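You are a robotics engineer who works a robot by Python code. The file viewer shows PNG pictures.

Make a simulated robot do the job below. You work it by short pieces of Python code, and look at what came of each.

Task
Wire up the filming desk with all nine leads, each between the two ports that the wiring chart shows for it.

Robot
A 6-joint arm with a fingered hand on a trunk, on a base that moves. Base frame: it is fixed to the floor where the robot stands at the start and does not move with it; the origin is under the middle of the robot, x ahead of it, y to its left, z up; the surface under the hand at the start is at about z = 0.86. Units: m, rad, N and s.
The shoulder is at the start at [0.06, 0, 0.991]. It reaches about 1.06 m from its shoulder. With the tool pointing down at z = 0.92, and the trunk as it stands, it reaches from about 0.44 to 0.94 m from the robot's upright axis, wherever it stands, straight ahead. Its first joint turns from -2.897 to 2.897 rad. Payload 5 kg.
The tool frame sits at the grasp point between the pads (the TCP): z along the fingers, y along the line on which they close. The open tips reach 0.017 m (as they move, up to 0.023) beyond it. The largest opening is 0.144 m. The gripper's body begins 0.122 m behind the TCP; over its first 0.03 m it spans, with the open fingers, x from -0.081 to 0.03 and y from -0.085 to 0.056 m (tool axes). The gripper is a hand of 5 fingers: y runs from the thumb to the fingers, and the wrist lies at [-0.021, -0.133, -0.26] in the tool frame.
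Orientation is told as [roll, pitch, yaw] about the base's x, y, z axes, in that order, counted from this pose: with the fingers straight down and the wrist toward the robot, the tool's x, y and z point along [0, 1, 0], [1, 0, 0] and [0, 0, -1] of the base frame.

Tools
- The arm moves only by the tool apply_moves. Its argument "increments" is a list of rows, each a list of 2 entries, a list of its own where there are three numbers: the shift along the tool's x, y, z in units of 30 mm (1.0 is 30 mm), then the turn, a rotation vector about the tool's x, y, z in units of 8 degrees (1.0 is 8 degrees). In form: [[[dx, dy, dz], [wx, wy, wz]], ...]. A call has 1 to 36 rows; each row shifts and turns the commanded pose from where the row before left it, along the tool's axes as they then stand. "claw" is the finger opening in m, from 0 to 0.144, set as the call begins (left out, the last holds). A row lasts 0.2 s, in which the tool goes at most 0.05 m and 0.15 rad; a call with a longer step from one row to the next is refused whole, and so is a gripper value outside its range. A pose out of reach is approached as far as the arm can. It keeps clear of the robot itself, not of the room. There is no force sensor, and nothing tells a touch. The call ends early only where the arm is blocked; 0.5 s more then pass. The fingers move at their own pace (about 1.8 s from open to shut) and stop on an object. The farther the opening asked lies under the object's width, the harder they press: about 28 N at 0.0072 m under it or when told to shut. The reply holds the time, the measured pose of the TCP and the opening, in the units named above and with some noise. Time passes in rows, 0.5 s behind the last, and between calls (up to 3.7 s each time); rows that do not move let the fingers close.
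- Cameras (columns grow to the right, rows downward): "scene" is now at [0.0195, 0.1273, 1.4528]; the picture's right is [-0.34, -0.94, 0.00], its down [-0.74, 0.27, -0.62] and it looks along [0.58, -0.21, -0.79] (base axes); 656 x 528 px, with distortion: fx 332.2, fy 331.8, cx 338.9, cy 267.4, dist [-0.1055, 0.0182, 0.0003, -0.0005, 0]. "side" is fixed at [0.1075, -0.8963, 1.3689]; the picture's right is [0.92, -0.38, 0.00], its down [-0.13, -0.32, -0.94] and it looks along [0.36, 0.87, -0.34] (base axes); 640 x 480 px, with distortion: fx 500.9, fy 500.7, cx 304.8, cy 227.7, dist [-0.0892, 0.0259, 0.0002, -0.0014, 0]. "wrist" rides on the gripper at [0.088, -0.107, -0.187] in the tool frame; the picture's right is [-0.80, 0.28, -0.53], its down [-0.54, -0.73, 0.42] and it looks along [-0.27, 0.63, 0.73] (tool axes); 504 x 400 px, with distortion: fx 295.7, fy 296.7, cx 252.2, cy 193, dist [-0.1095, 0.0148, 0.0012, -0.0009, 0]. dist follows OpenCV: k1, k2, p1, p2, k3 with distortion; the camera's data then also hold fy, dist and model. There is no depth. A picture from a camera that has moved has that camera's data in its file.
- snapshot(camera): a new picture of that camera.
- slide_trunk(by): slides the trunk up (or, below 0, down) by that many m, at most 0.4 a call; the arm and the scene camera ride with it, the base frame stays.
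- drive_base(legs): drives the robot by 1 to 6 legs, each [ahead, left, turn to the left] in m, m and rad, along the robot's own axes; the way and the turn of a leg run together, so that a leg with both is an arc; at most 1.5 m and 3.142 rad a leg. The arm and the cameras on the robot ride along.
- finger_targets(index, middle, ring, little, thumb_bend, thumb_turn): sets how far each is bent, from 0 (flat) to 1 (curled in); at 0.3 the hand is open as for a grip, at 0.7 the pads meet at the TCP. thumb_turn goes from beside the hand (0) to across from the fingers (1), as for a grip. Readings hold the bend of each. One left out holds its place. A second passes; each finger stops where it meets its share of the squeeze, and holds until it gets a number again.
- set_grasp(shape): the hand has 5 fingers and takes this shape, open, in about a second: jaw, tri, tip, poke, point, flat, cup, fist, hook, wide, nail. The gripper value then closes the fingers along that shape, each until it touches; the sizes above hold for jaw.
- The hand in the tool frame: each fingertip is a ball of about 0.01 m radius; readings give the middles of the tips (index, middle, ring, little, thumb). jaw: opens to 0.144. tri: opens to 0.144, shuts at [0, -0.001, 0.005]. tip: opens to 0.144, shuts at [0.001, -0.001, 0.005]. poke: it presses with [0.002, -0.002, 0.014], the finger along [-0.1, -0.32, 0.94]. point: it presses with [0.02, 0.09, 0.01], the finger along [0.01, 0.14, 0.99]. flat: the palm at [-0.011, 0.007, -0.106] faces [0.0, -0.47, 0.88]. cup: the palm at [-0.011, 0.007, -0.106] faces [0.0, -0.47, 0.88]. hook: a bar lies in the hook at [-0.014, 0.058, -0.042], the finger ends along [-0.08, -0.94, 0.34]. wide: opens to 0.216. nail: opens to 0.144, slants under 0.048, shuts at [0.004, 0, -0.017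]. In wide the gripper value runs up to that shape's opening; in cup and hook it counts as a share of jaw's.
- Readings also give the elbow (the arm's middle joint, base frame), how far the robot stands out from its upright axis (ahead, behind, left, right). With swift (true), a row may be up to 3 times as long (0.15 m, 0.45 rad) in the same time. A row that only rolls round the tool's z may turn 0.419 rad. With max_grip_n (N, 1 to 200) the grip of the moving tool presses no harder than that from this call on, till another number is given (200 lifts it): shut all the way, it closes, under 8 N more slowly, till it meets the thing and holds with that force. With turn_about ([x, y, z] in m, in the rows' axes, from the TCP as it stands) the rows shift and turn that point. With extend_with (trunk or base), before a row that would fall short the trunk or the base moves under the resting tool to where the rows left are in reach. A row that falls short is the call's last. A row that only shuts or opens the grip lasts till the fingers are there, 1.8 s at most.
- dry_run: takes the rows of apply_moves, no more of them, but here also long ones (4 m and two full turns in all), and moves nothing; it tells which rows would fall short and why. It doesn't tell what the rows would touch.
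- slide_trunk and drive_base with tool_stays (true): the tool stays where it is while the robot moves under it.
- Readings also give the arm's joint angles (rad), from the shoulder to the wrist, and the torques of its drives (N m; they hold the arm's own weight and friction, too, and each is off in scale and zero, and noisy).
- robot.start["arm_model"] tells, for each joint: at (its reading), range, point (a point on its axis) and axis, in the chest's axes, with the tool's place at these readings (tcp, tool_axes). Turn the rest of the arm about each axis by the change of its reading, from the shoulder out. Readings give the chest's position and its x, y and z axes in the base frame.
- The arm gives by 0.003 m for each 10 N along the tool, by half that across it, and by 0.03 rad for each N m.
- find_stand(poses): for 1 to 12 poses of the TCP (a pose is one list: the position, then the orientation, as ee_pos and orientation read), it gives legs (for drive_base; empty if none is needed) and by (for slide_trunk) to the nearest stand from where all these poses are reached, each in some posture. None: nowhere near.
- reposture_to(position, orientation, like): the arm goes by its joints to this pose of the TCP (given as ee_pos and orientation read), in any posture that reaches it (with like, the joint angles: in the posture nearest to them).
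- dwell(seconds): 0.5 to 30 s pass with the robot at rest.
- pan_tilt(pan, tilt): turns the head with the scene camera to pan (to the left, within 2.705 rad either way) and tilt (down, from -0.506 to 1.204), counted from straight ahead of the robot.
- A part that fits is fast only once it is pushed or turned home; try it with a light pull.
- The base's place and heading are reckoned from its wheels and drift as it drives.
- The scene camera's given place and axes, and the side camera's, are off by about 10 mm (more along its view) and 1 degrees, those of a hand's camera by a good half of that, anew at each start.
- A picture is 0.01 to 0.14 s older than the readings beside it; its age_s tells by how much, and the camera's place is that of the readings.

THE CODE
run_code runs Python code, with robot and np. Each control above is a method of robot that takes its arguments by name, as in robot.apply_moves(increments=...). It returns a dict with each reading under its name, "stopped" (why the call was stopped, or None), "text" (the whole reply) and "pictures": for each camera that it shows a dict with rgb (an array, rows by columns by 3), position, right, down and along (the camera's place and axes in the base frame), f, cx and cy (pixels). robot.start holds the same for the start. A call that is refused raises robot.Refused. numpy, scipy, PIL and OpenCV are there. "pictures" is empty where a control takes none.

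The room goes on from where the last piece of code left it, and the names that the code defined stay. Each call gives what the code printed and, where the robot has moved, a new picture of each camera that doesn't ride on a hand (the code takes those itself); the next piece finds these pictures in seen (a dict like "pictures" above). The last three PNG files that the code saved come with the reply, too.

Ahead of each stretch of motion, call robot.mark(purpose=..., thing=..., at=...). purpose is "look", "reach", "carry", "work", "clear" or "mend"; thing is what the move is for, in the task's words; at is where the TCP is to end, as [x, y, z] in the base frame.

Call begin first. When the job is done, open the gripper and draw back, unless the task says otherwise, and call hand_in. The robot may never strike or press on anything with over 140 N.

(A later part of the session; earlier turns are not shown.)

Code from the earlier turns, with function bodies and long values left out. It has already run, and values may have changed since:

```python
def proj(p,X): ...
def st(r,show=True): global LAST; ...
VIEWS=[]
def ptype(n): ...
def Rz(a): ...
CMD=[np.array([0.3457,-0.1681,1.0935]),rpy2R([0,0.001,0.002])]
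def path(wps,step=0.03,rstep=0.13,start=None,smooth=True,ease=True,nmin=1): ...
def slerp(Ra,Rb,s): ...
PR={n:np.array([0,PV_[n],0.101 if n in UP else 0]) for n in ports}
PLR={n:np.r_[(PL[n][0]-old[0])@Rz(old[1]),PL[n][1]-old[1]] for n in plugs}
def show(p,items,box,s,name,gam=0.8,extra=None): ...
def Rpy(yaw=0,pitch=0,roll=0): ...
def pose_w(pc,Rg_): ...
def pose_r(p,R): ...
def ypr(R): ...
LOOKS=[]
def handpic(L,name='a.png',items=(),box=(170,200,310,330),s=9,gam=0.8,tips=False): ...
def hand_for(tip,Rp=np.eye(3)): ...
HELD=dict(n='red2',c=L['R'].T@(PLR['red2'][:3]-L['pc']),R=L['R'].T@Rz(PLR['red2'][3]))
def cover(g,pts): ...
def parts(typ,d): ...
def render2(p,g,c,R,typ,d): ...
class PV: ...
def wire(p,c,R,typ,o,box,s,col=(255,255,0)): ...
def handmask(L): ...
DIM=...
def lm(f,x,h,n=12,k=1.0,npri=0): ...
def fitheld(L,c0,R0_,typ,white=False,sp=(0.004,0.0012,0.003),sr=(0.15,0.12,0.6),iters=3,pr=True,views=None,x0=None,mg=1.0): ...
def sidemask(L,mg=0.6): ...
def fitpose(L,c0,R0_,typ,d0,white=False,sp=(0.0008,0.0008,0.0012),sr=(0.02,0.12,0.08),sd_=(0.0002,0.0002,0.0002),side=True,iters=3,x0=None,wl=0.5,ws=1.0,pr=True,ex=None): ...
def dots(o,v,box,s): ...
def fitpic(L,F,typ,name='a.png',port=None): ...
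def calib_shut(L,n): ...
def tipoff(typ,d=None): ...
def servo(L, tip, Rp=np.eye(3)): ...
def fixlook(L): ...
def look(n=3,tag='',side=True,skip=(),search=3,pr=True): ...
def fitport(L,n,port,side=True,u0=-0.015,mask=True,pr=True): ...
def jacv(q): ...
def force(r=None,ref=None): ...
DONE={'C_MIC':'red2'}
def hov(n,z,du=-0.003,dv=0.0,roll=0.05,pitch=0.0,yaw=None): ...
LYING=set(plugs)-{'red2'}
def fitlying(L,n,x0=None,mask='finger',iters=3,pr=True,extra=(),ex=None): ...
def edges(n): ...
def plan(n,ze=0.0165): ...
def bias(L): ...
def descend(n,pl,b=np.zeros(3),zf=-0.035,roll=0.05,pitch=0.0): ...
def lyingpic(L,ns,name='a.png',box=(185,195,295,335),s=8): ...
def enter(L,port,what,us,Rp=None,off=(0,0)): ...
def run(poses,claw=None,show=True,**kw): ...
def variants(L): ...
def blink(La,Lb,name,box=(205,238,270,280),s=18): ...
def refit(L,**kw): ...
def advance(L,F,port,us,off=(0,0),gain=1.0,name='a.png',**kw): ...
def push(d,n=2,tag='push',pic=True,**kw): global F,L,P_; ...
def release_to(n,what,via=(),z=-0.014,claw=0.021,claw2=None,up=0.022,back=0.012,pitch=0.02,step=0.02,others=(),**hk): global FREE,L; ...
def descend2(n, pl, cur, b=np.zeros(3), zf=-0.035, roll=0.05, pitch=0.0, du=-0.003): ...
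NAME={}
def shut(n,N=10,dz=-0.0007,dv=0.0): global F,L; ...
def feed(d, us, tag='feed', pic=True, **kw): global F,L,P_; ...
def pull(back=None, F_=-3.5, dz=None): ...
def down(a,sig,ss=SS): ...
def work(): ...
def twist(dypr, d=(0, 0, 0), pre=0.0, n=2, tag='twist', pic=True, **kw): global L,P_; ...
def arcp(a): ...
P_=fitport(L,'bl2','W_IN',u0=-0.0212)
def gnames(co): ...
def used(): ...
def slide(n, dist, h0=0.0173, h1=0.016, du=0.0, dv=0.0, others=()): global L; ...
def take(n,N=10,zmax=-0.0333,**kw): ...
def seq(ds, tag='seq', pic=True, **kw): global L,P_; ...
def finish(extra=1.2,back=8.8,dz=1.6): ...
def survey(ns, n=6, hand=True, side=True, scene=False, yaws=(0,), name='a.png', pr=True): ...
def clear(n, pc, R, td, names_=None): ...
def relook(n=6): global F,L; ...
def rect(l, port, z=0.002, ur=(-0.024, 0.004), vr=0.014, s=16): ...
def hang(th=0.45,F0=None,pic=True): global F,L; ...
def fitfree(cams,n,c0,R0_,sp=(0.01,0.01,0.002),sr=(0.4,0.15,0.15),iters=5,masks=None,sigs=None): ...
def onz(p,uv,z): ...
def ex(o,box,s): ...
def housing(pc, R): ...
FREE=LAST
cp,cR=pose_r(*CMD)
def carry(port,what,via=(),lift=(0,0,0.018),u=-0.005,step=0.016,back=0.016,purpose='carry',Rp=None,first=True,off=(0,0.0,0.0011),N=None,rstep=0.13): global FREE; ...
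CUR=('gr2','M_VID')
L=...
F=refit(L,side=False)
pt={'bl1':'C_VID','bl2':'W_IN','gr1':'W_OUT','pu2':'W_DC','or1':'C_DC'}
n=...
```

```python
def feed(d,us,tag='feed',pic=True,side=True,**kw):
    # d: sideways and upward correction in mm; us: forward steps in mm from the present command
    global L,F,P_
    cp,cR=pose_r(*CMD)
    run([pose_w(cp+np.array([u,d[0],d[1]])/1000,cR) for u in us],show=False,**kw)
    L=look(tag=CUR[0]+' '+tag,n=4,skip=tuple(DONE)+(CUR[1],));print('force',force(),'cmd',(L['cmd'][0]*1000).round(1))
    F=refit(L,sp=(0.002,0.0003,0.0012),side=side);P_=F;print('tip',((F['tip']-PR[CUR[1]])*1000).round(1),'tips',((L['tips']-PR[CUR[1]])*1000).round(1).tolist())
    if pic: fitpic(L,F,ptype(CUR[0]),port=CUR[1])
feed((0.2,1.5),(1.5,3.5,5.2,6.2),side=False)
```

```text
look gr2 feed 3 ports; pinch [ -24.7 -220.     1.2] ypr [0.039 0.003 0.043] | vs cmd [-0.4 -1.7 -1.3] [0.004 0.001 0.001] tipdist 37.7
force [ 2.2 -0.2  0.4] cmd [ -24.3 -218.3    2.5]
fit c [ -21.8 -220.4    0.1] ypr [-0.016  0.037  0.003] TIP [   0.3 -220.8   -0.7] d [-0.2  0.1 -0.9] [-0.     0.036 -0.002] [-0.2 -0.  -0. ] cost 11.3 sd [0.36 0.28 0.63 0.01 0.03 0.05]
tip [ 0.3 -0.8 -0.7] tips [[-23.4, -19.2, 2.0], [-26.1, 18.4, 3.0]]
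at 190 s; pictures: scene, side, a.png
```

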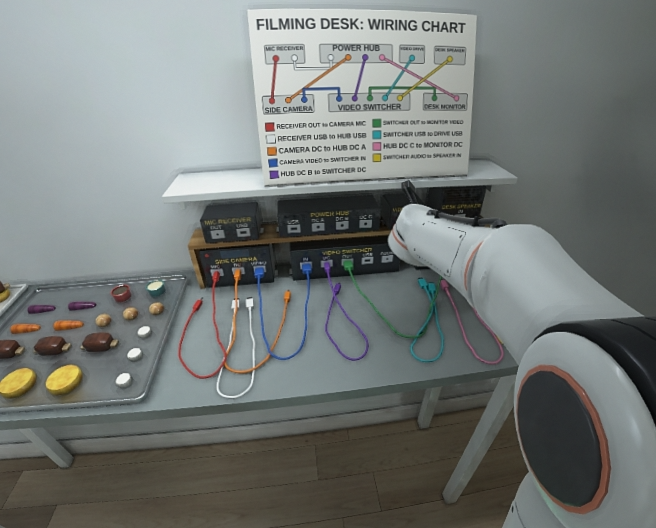

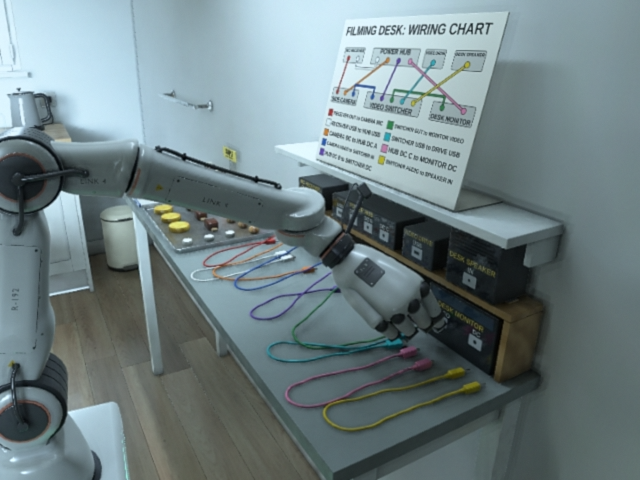

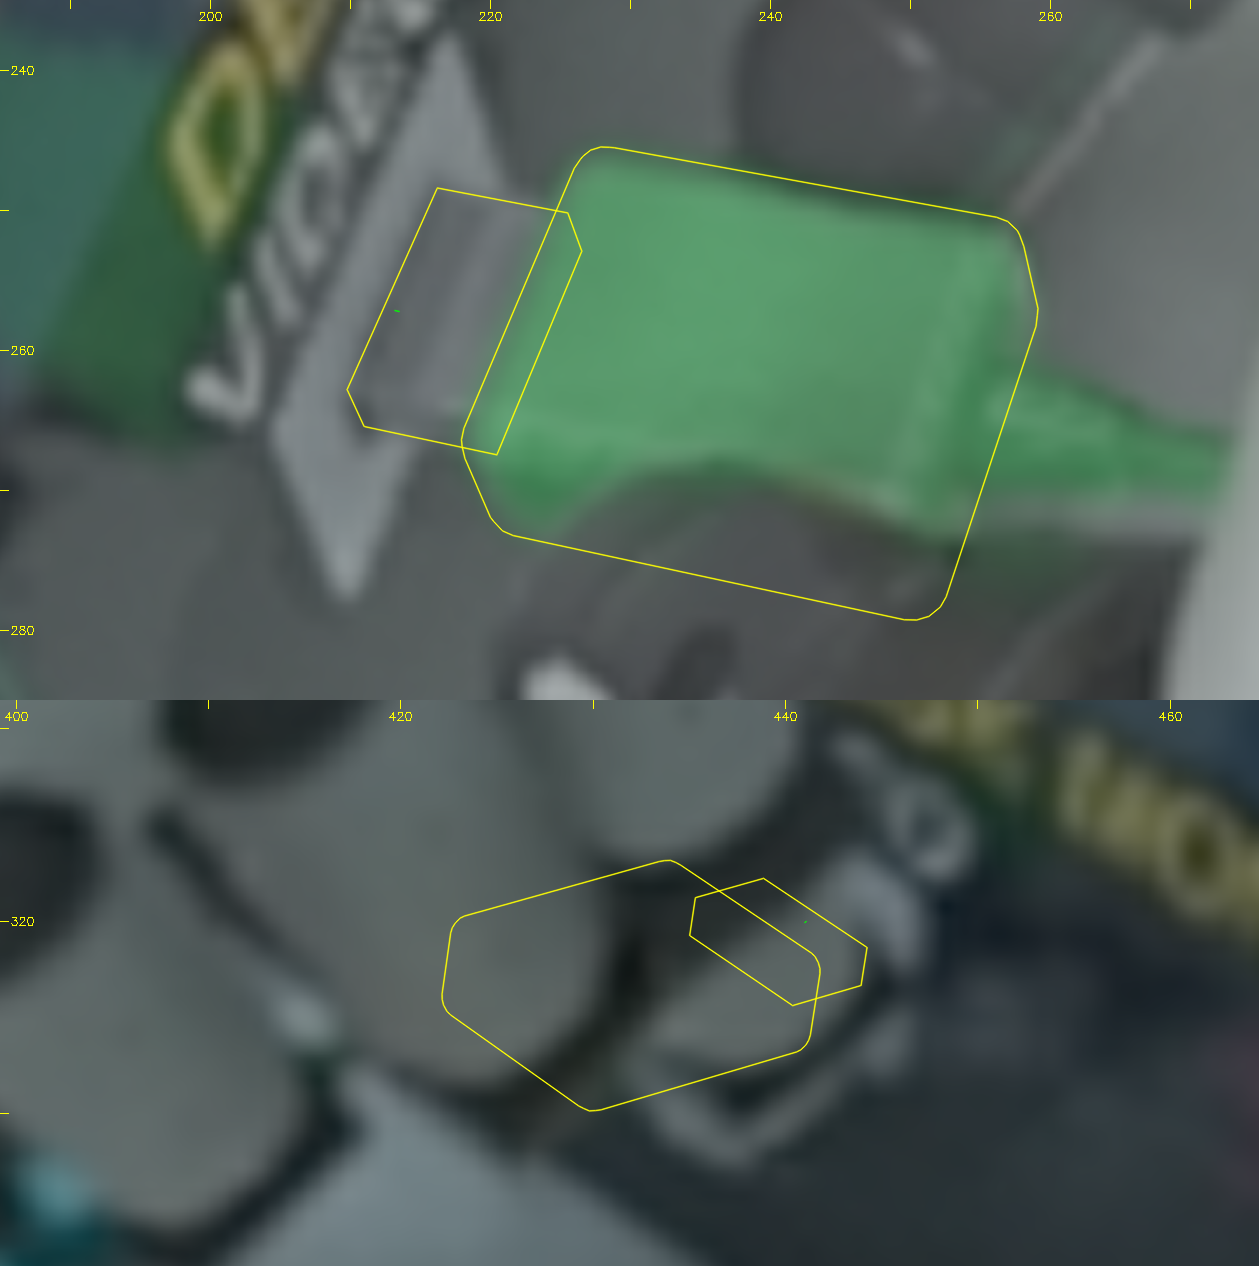

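```python
def push(d,n=2,tag='push',pic=True,side=True,**kw):
    global L,F,P_
    cp,cR=pose_r(*CMD);d=np.array(d,float)/1000
    run([pose_w(cp+d*[(i+1)/n,1 if n<3 else (i+1)/n,(i+1)/n],cR) for i in range(n)],show=False,**kw)
    L=look(tag=CUR[0]+' '+tag,n=4,skip=tuple(DONE)+(CUR[1],));print('force',force(),'cmd',(L['cmd'][0]*1000).round(1))
    P_=fitport(L,CUR[0],CUR[1],u0=P_['c'][0]+max(0,d[0])*0.4,side=side)
    print('plug in hand mm',((P_['c']-L['pc'])*1000).round(1),'tips',((L['tips']-P_['c'])*1000).round(1).tolist())
    if pic: fitpic(L,P_,ptype(CUR[0]),port=CUR[1])
work();push((5.5,0.6,-0.2),side=False,claw=0.0,max_grip_n=24)
```

```text
look gr2 push 3 ports; pinch [ -21.  -219.8    1.6] ypr [0.036 0.004 0.043] | vs cmd [-2.2 -2.1 -0.7] [0.001 0.002 0.001] tipdist 37.2
force [7.7 1.4 0.8] cmd [ -18.8 -217.7    2.3]
in port M_VID gap mm 5.11 ypr [ 0.031  0.037 -0.007] off [-0.1  0.1] cost 9.5
plug in hand mm [ 2.1 -0.7 -1. ] tips [[-1.1, -19.4, 2.8], [-4.0, 17.7, 2.3]]
at 191 s; pictures: scene, side, a.png
```

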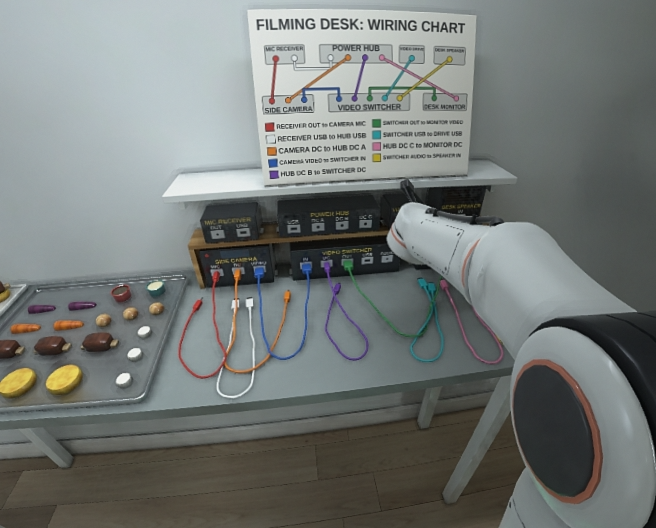

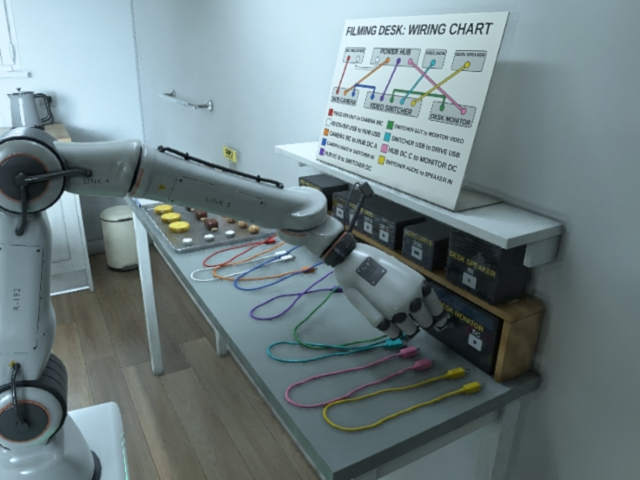

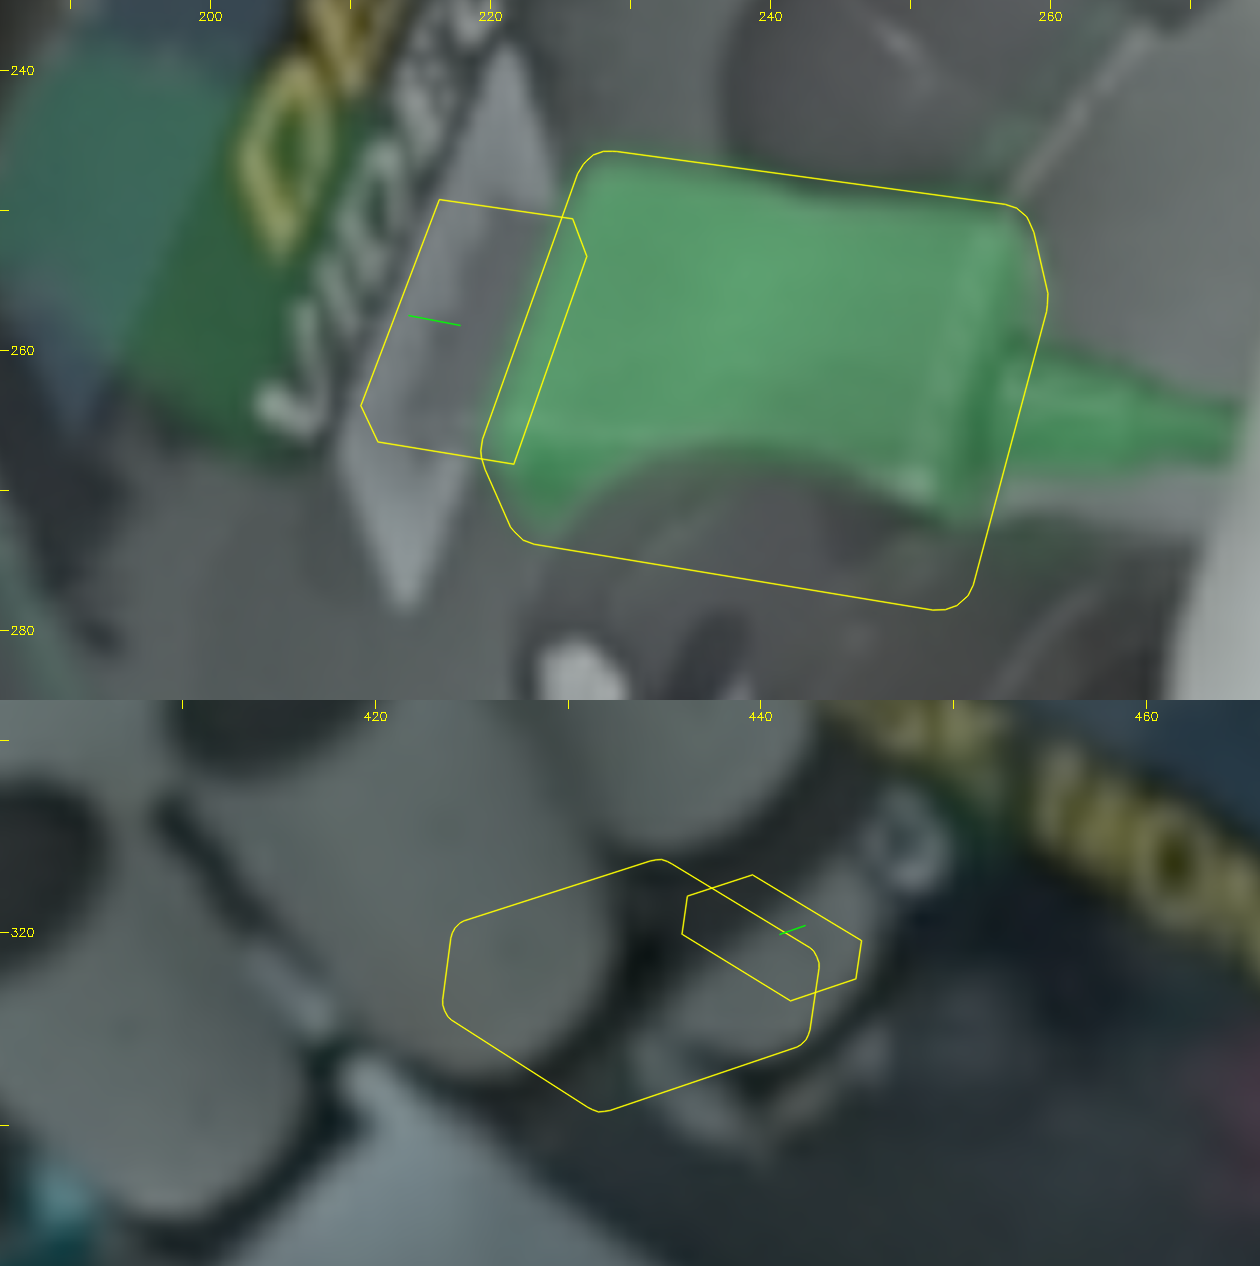

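```python
push((8.0,0.8,-1.2),n=3,side=False)
```

```text
look gr2 push 2 ports; pinch [ -15.3 -219.9    0.9] ypr [0.038 0.008 0.045] | vs cmd [-4.5 -3.  -0.1] [0.002 0.006 0.004] tipdist 35.5
force [13.6  0.8  0.3] cmd [ -10.8 -216.9    1.1]
in port M_VID gap mm 0.82 ypr [ 0.02   0.005 -0.005] off [ 0.1 -0.1] cost 23.6
plug in hand mm [ 0.7 -0.2 -0.9] tips [[-1.1, -18.6, 2.7], [-2.4, 16.9, 1.8]]
at 192 s; pictures: scene, side, a.png
```

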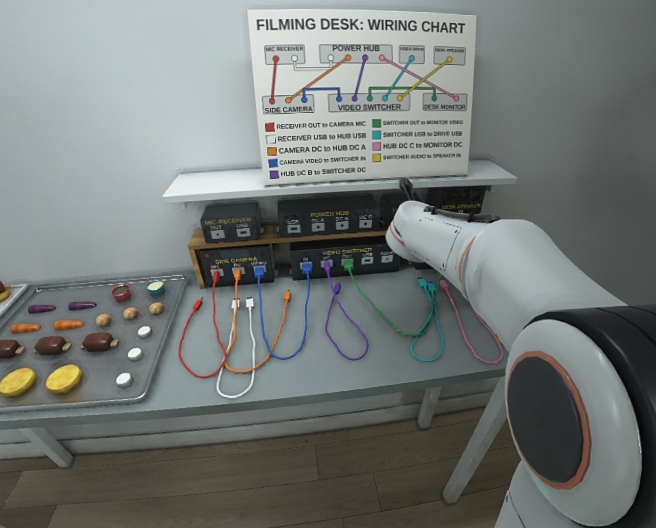

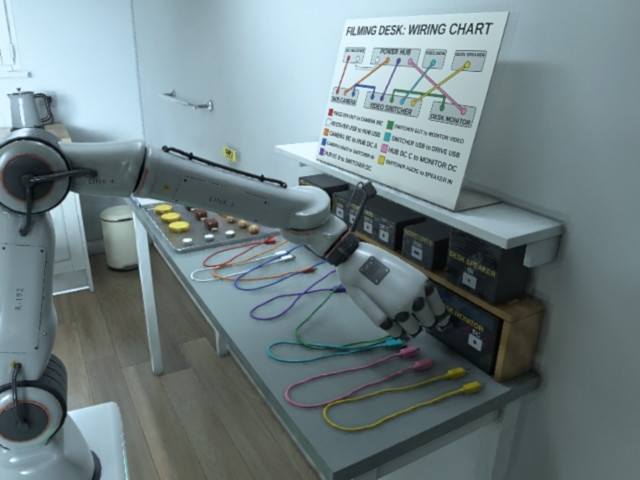

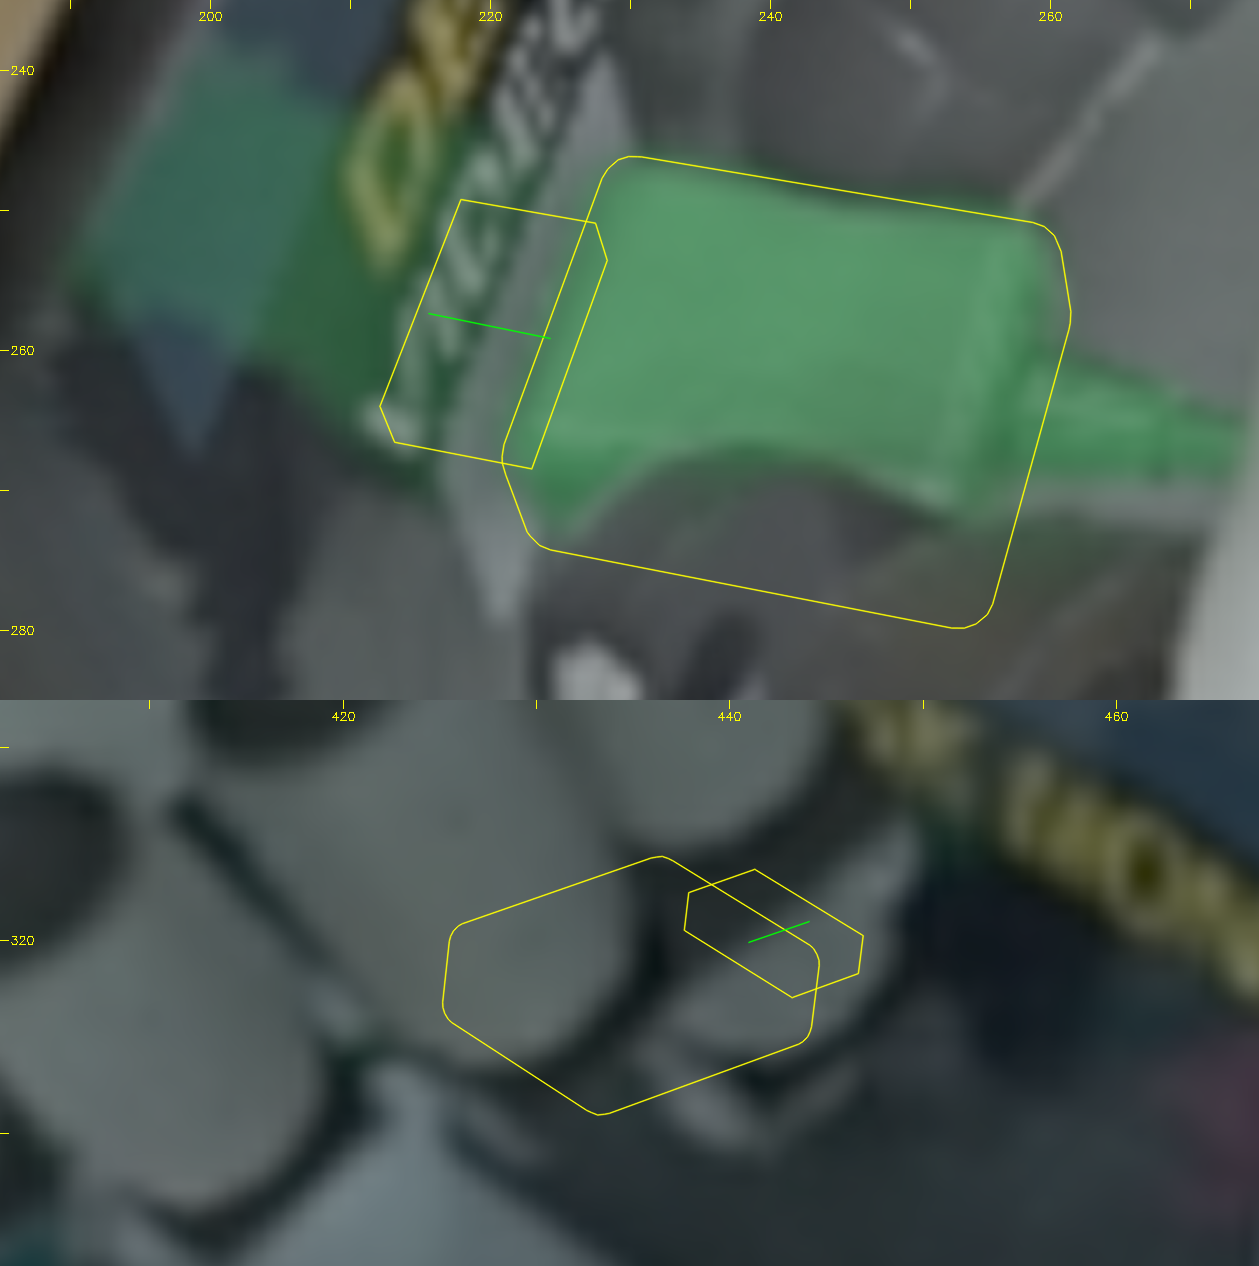

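```python
push((2.0,0.3,-0.2),n=2,side=False)
```

```text
look gr2 push 2 ports; pinch [ -14.8 -219.     1.5] ypr [0.032 0.004 0.045] | vs cmd [-6.  -2.4  0.7] [-0.003  0.002  0.004] tipdist 35.5
force [17.8  0.8  0.4] cmd [  -8.8 -216.6    0.9]
in port M_VID gap mm 0.37 ypr [ 0.006 -0.01   0.005] off [ 0.2 -0.2] cost 23.7
plug in hand mm [ 0.6 -0.9 -1.8] tips [[-1.2, -18.0, 3.6], [-2.2, 17.5, 2.6]]
at 193 s; pictures: scene, side, a.png
```

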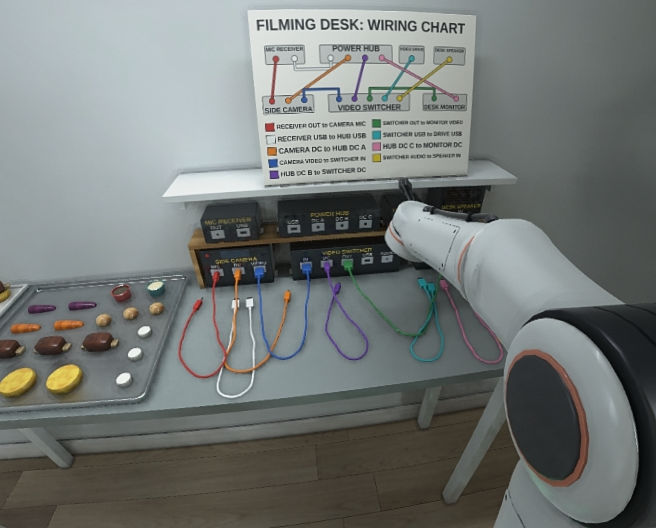

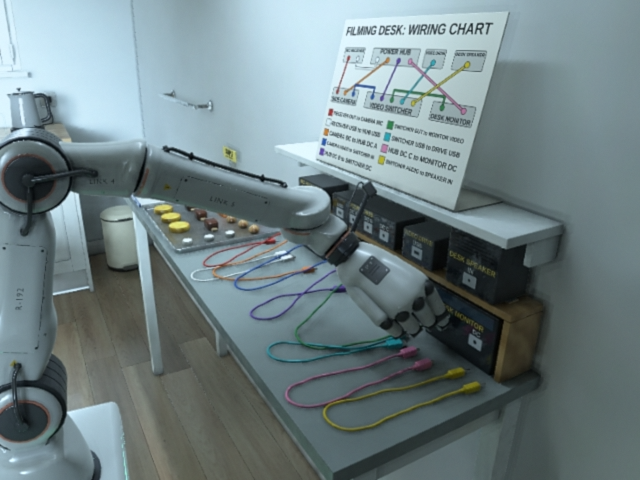

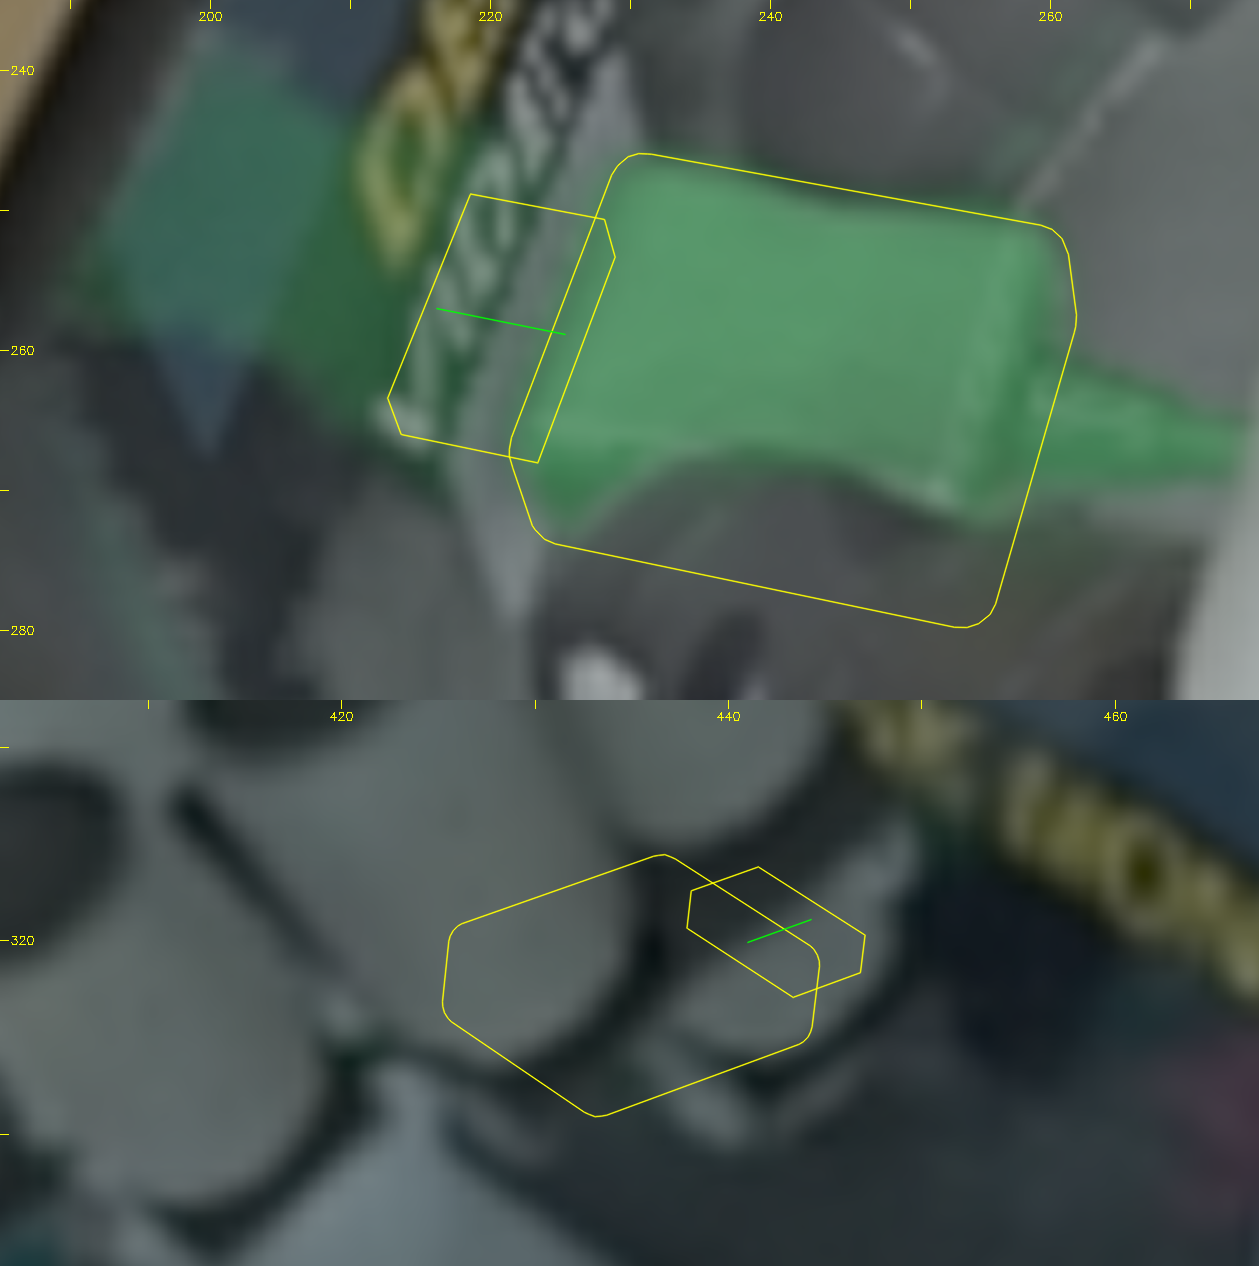

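```python
def pull(back,dv=0.0,dz=1.0,side=True):
    cp,cR=pose_r(*CMD)
    robot.mark(purpose='work',thing='light pull on '+NAME[CUR[0]]+' in '+CUR[1],at=pose_w(cp+[-back/1000,0,0],cR)[0].tolist())
    push((-back,dv,dz),n=3,tag='pull',side=side)
pull(10.0,dv=-2.3,dz=1.0,side=False)
```

```text
look gr2 pull 3 ports; pinch [ -16.6 -219.5    0.6] ypr [0.039 0.001 0.043] | vs cmd [ 2.2 -0.6 -1.3] [ 0.004 -0.     0.001] tipdist 35.8
force [-2.9 -1.1  1.2] cmd [ -18.8 -218.9    1.9]
in port M_VID gap mm 0.44 ypr [ 0.001 -0.015  0.007] off [ 0.2 -0.2] cost 23.9
plug in hand mm [ 2.3 -0.3 -0.9] tips [[-2.8, -18.6, 2.8], [-3.2, 17.2, 2.4]]
at 194 s; pictures: scene, side, a.png
```

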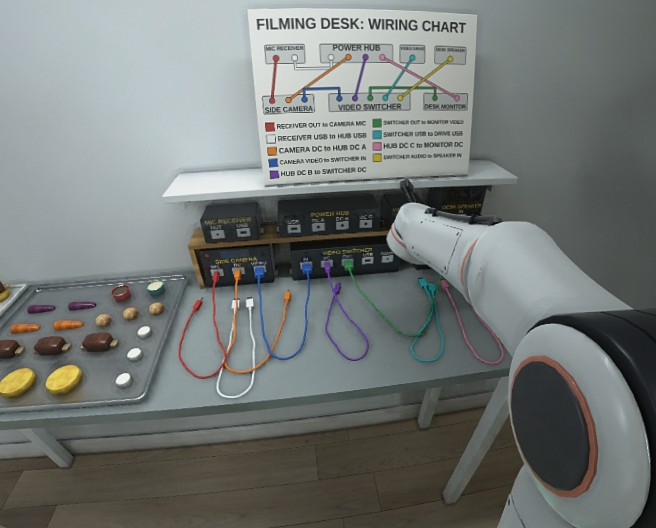

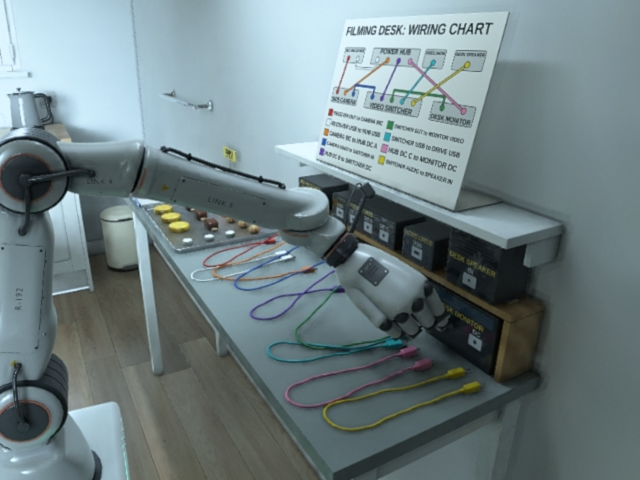

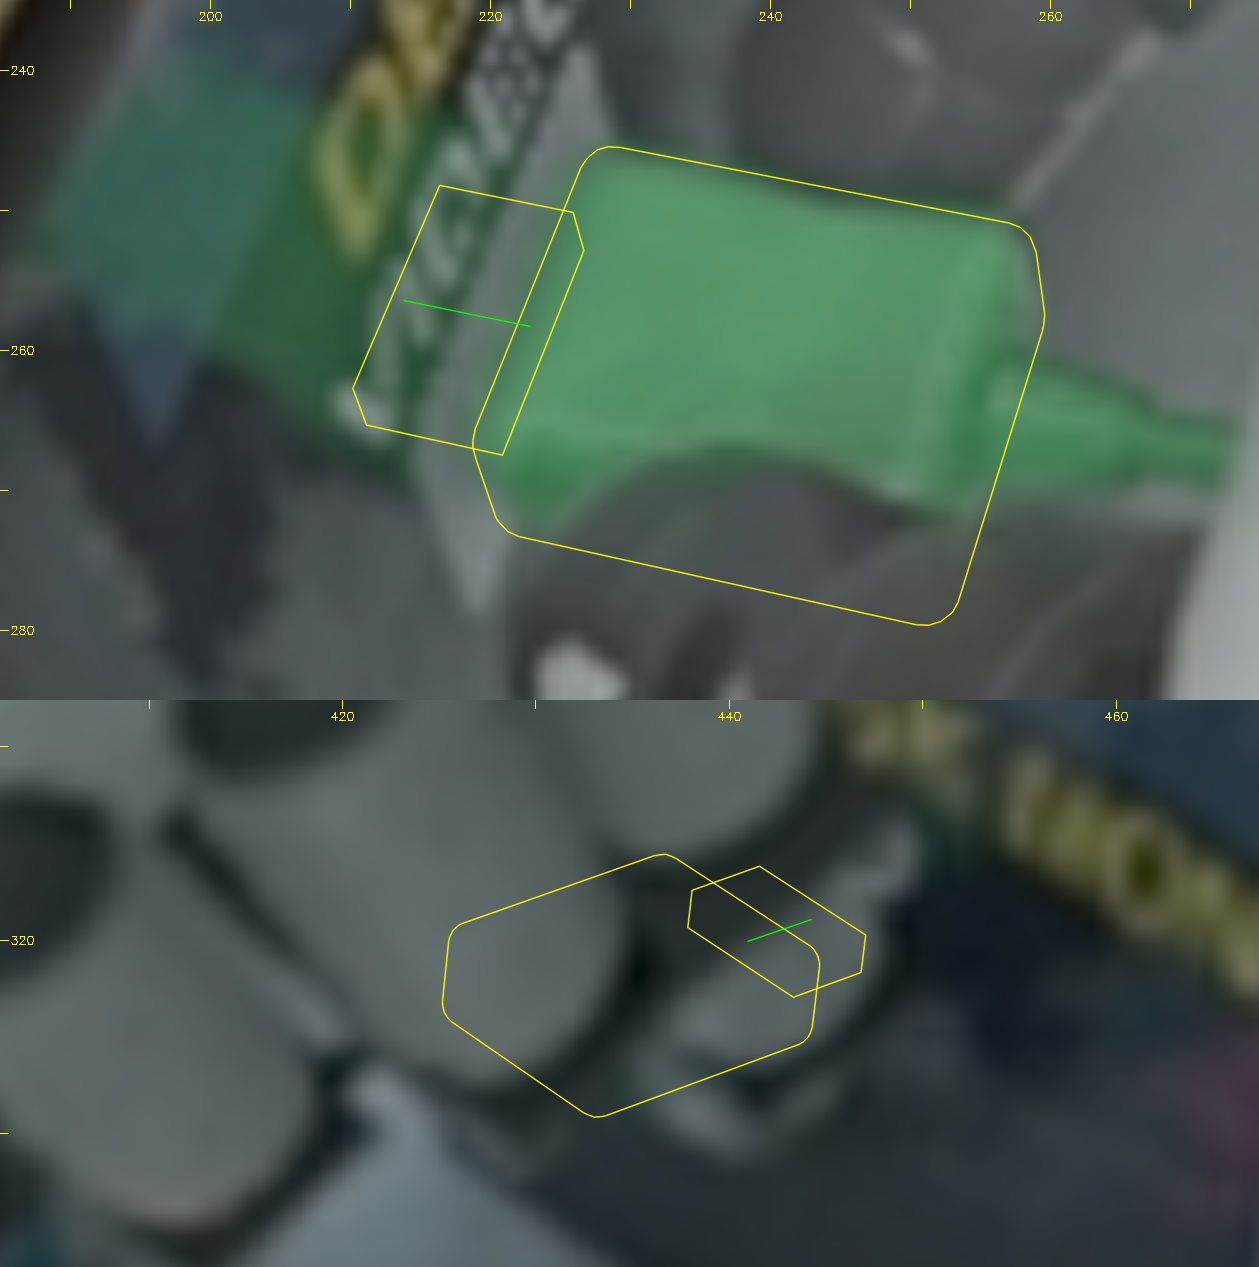

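```python
S=survey((),scene=True)
show(S['cam'],[],(200,250,420,400),5.5,'a.png',0.8)
c=proj(S['scene'],PLR['te2'][:3])[0];show(S['scene'],[],(c[0]-90,c[1]-40,c[0]+80,c[1]+90),7,'b.png',0.8)
c=proj(S['side'],PLR['te2'][:3])[0];show(S['side'],[],(c[0]-130,c[1]-40,c[0]+90,c[1]+70),5.5,'c.png',0.7)
```

```text
at 194 s; pictures: a.png, b.png, c.png
```

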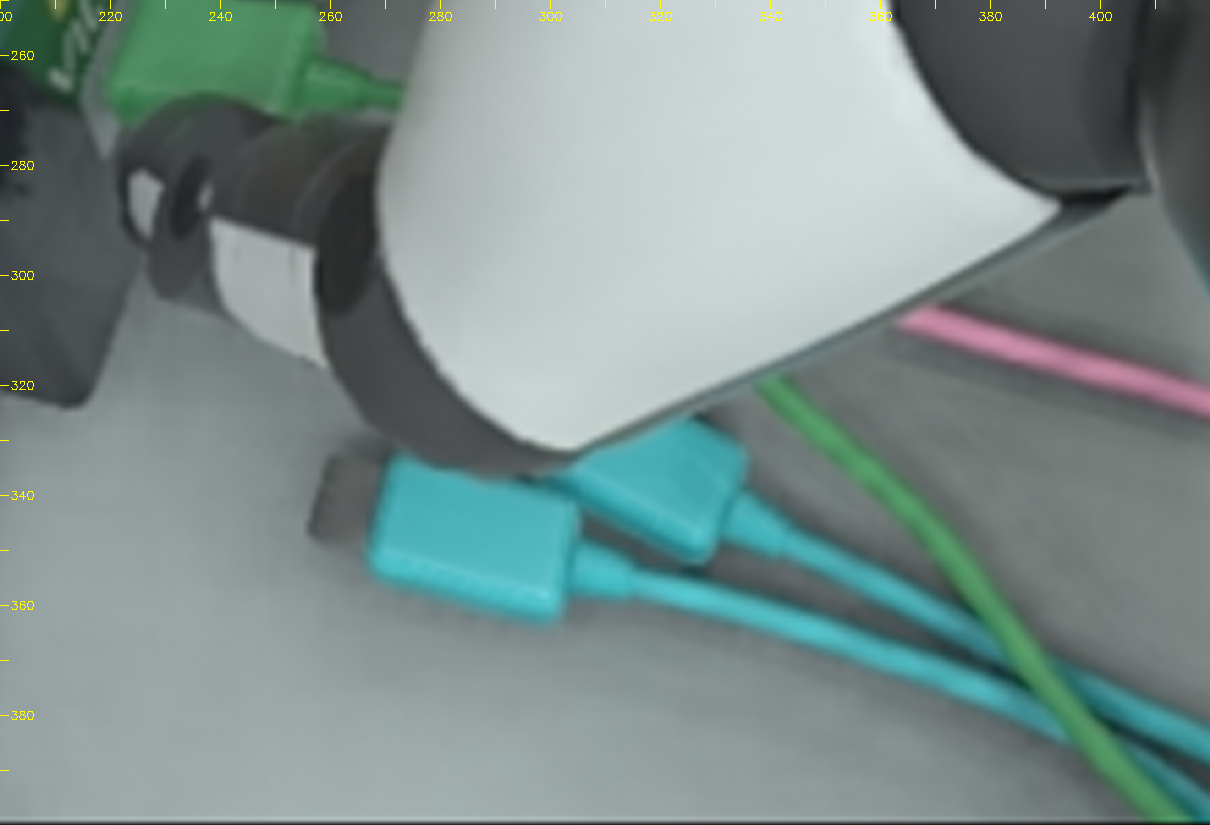

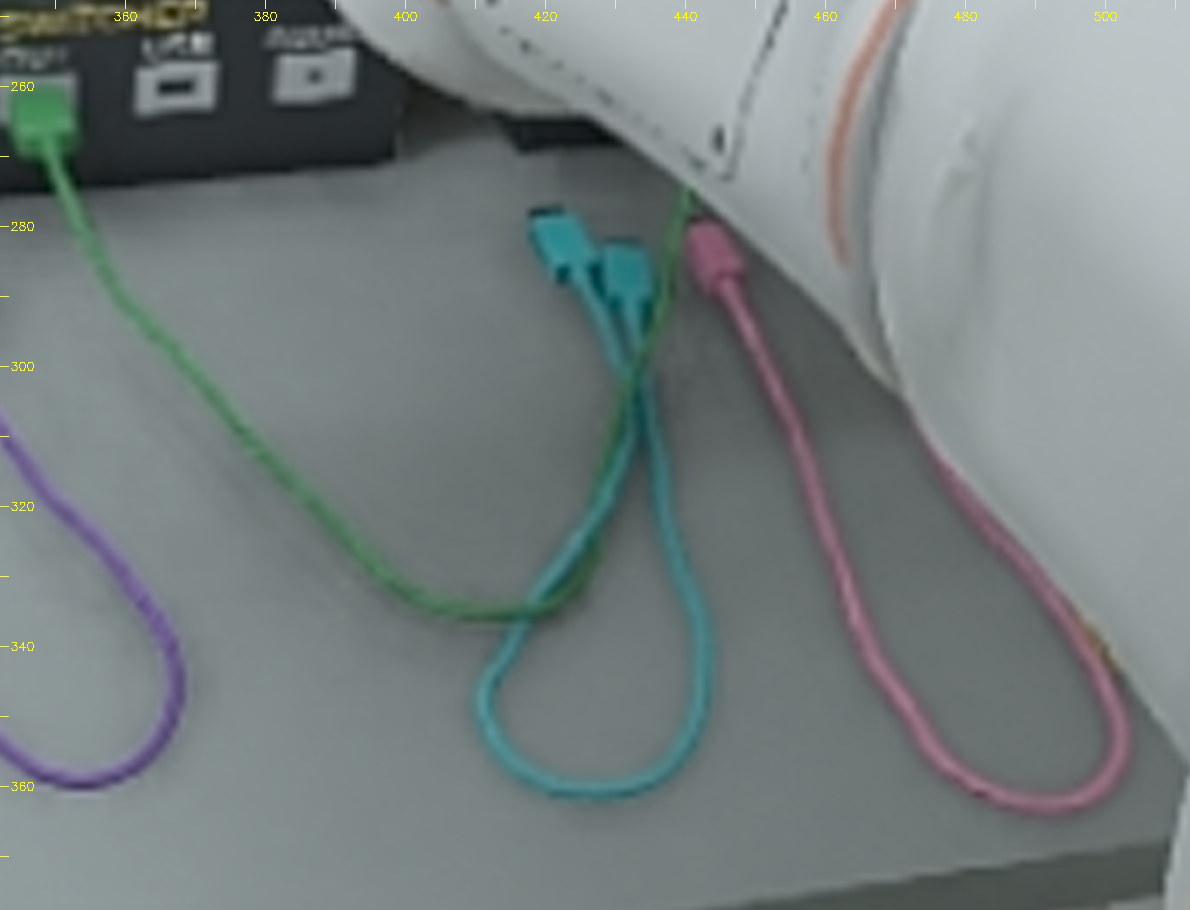

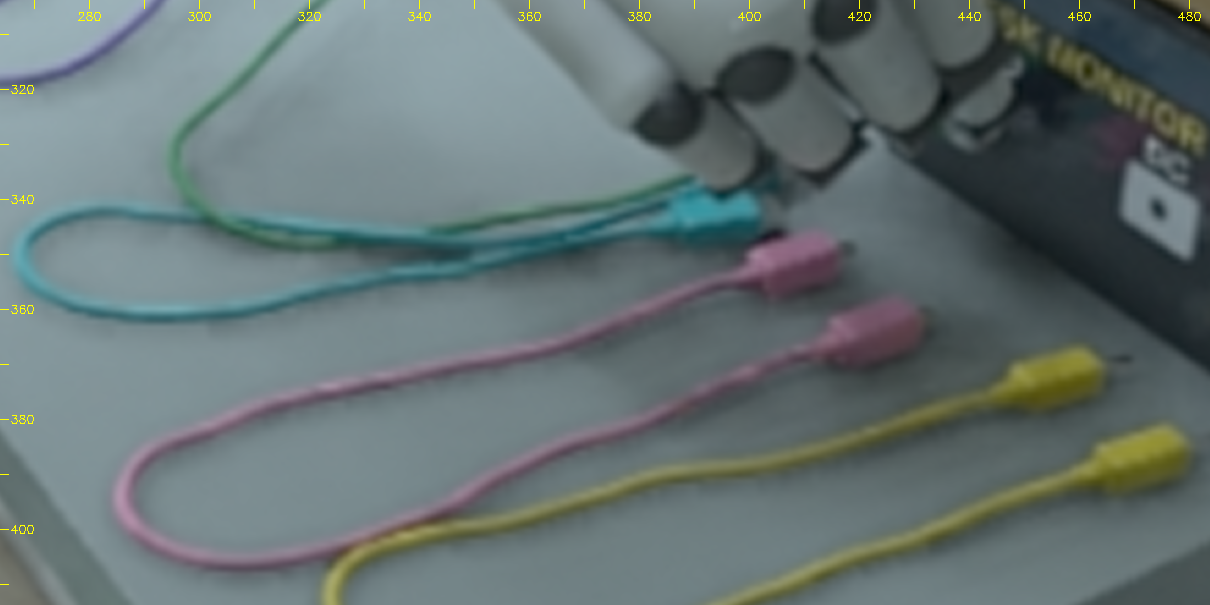

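```python
def pm(g): return g[...,1]<np.where(g[...,0]<295,338,338-(g[...,0]-295)*0.42)
x1=onz(S['cam'],np.array([286,348.]),-0.037);x2=onz(S['cam'],np.array([316,336.]),-0.037);print(x1,x2)
PLR['te1']=fitlying(S,'te1',x0=np.r_[x1[:2],-0.0389,-0.05],mask='none',ex=pm,iters=5,extra=[S['scene']])
PLR['te2']=fitlying(S,'te2',x0=np.r_[x2[:2],-0.0389,-0.25],mask='none',ex=pm,iters=5,extra=[S['side']])
for k in('pi1','pi2','ye1','ye2'):
    c,R=fitfree([S['side']],k,PLR[k][:3],Rz(PLR[k][3]),sp=(0.005,0.005,0.00005),sr=(0.2,0.002,0.002))
its=[(PLR[k][:3],Rz(PLR[k][3]),ptype(k)) for k in('te1','te2','pi1','pi2','ye1','ye2')]
show(S['cam'],its,(200,250,420,400),5.5,'a.png',0.8)
c=proj(S['side'],PLR['te2'][:3])[0];show(S['side'],its,(c[0]-50,c[1]-30,c[0]+90,c[1]+60),8.5,'c.png',0.7)
def tri2(pa,ua,pb,curve):
    # point of the ray (pa,ua) that falls on a polyline in picture pb
    o=pa['position'];X=np.array([onz(pa,np.array(ua,float),z) for z in np.arange(-0.044,0.01,0.0005)]);uv=proj(pb,X)
    C=np.concatenate([np.linspace(a,b,30) for a,b in zip(curve[:-1],curve[1:])]);d=np.linalg.norm(uv[:,None]-C,axis=2).min(1);return (X[d.argmin()]*1000).round(0),d.min().round(1)
cs=np.array([[392,336],[372,340],[355,342.5],[340,346],[325,348]],float)
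for ua in((340,320),(355,333),(370,347),(385,366),(400,385),(412,398)): print(tri2(S['cam'],ua,S['side'],cs))
```

```text
[-0.0603 -0.1755 -0.037 ] [-0.0809 -0.1896 -0.037 ]
lying te1 [ -60.8 -176.6  -38.9] -0.042 moved [-0.46 -1.12  0.01] cost/n 5.0
lying te2 [ -80.  -191.1  -38.9] -0.249 moved [ 0.88 -1.49  0.  ] cost/n 5.5
pi1 c [ -75.9 -225.3  -37.2] ypr [-0.129 -0.    -0.   ] sd [0.83 0.75 0.05 0.04 0.   0.  ] cost/n 1.2
pi2 c [ -77.8 -265.2  -37.8] ypr [-0.107 -0.     0.   ] sd [0.97 1.   0.05 0.05 0.   0.  ] cost/n 0.5
ye1 c [ -46.6 -309.9  -38.2] ypr [-0.155 -0.     0.   ] sd [0.46 0.45 0.05 0.02 0.   0.  ] cost/n 0.6
ye2 c [ -51.8 -348.9  -38.6] ypr [-0.147 -0.     0.   ] sd [0.41 0.37 0.05 0.02 0.   0.  ] cost/n 0.6
(array([ -96., -198.,  -16.]), np.float64(0.1))
(array([-107., -192.,  -19.]), np.float64(0.1))
(array([-119., -185.,  -22.]), np.float64(0.2))
(array([-130., -176.,  -26.]), np.float64(0.3))
(array([-142., -167.,  -31.]), np.float64(0.1))
(array([-151., -161.,  -34.]), np.float64(0.1))
at 194 s; pictures: a.png, c.png
```

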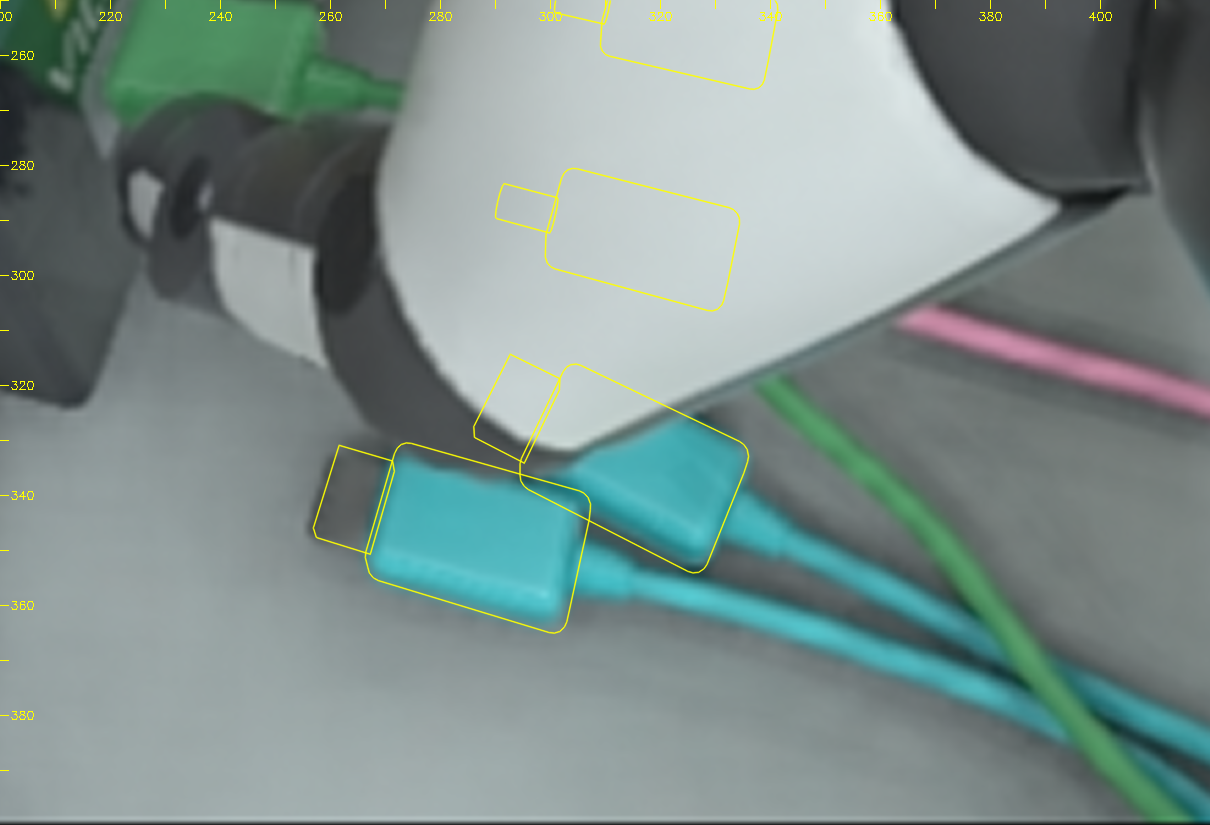

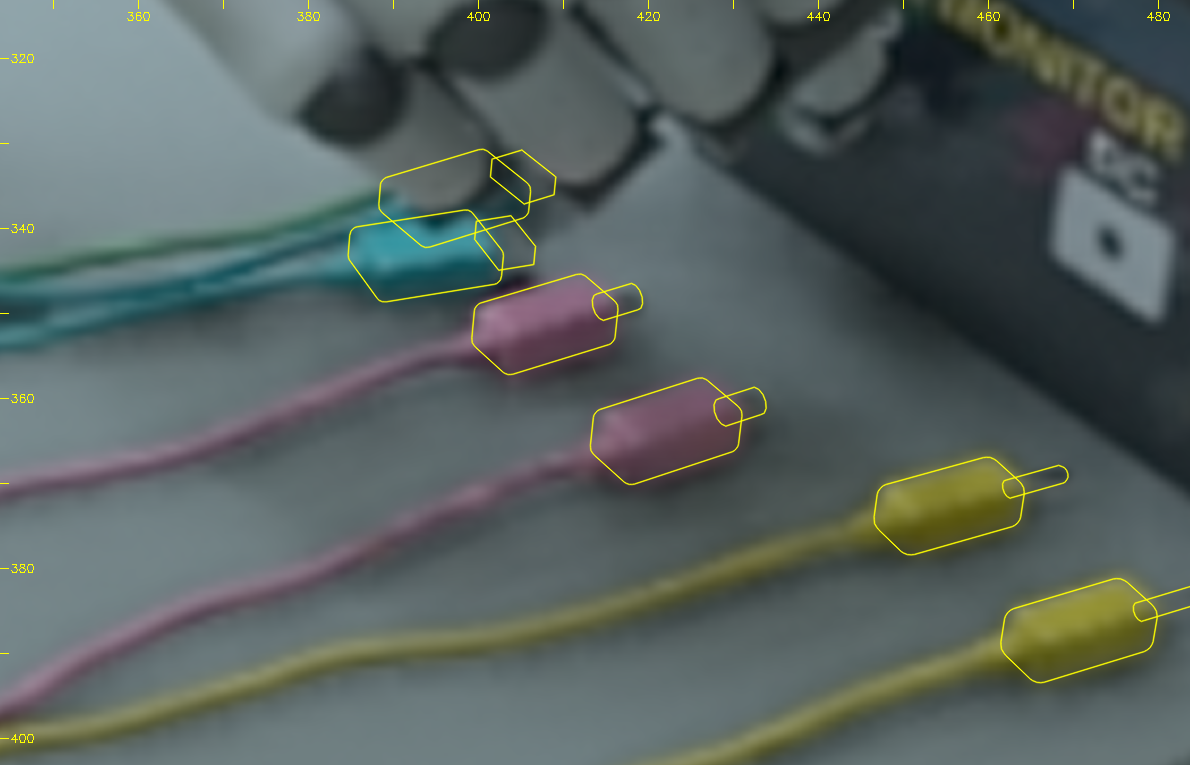

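```python
PLR['pi1'][3]=-0.1
release_to('te1','teal lead, first plug',via=[(-0.043,-0.186,0.017)],z=-0.019,claw=0.024,up=0.021,back=0.010,pitch=0.06,step=0.018,du=0.0125,dv=0.001,roll=0.08,yaw=0.02,others=('te2',))
print(force());print((L['tips']*1000).round(1).tolist())
```

```text
t 196.2 stop None uvz [-0.0531 -0.1777 -0.0143] err mm [-1.7 -1.4  0.8] rot [-0.001  0.001 -0.002] w 0.0229 
   tips [0.001, 0.0218, 0.0059] [0.0008, -0.0237, 0.0044] tau [1.06, -17.87, 0.14, -13.26, -1.76, -0.57, 0.0] chestz 0.8615
look te1 hover 4 ports; pinch [ -48.8 -176.3  -19.3] ypr [0.02  0.061 0.078] | vs cmd [-0.5 -0.9 -0.3] [-0.     0.001 -0.002] tipdist 45.5
lying te1 [ -60.6 -175.8  -38.9] -0.016 moved [0.15 0.89 0.03] cost/n 0.5
lying te2 [ -61.3 -191.1  -38.9] -0.041 moved [18.73 -0.06  0.21] cost/n 2.5
[0. 0. 0.]
[[-48.2, -199.1, -19.7], [-47.8, -153.6, -18.0]]
at 196 s; pictures: scene, side, a.png
```

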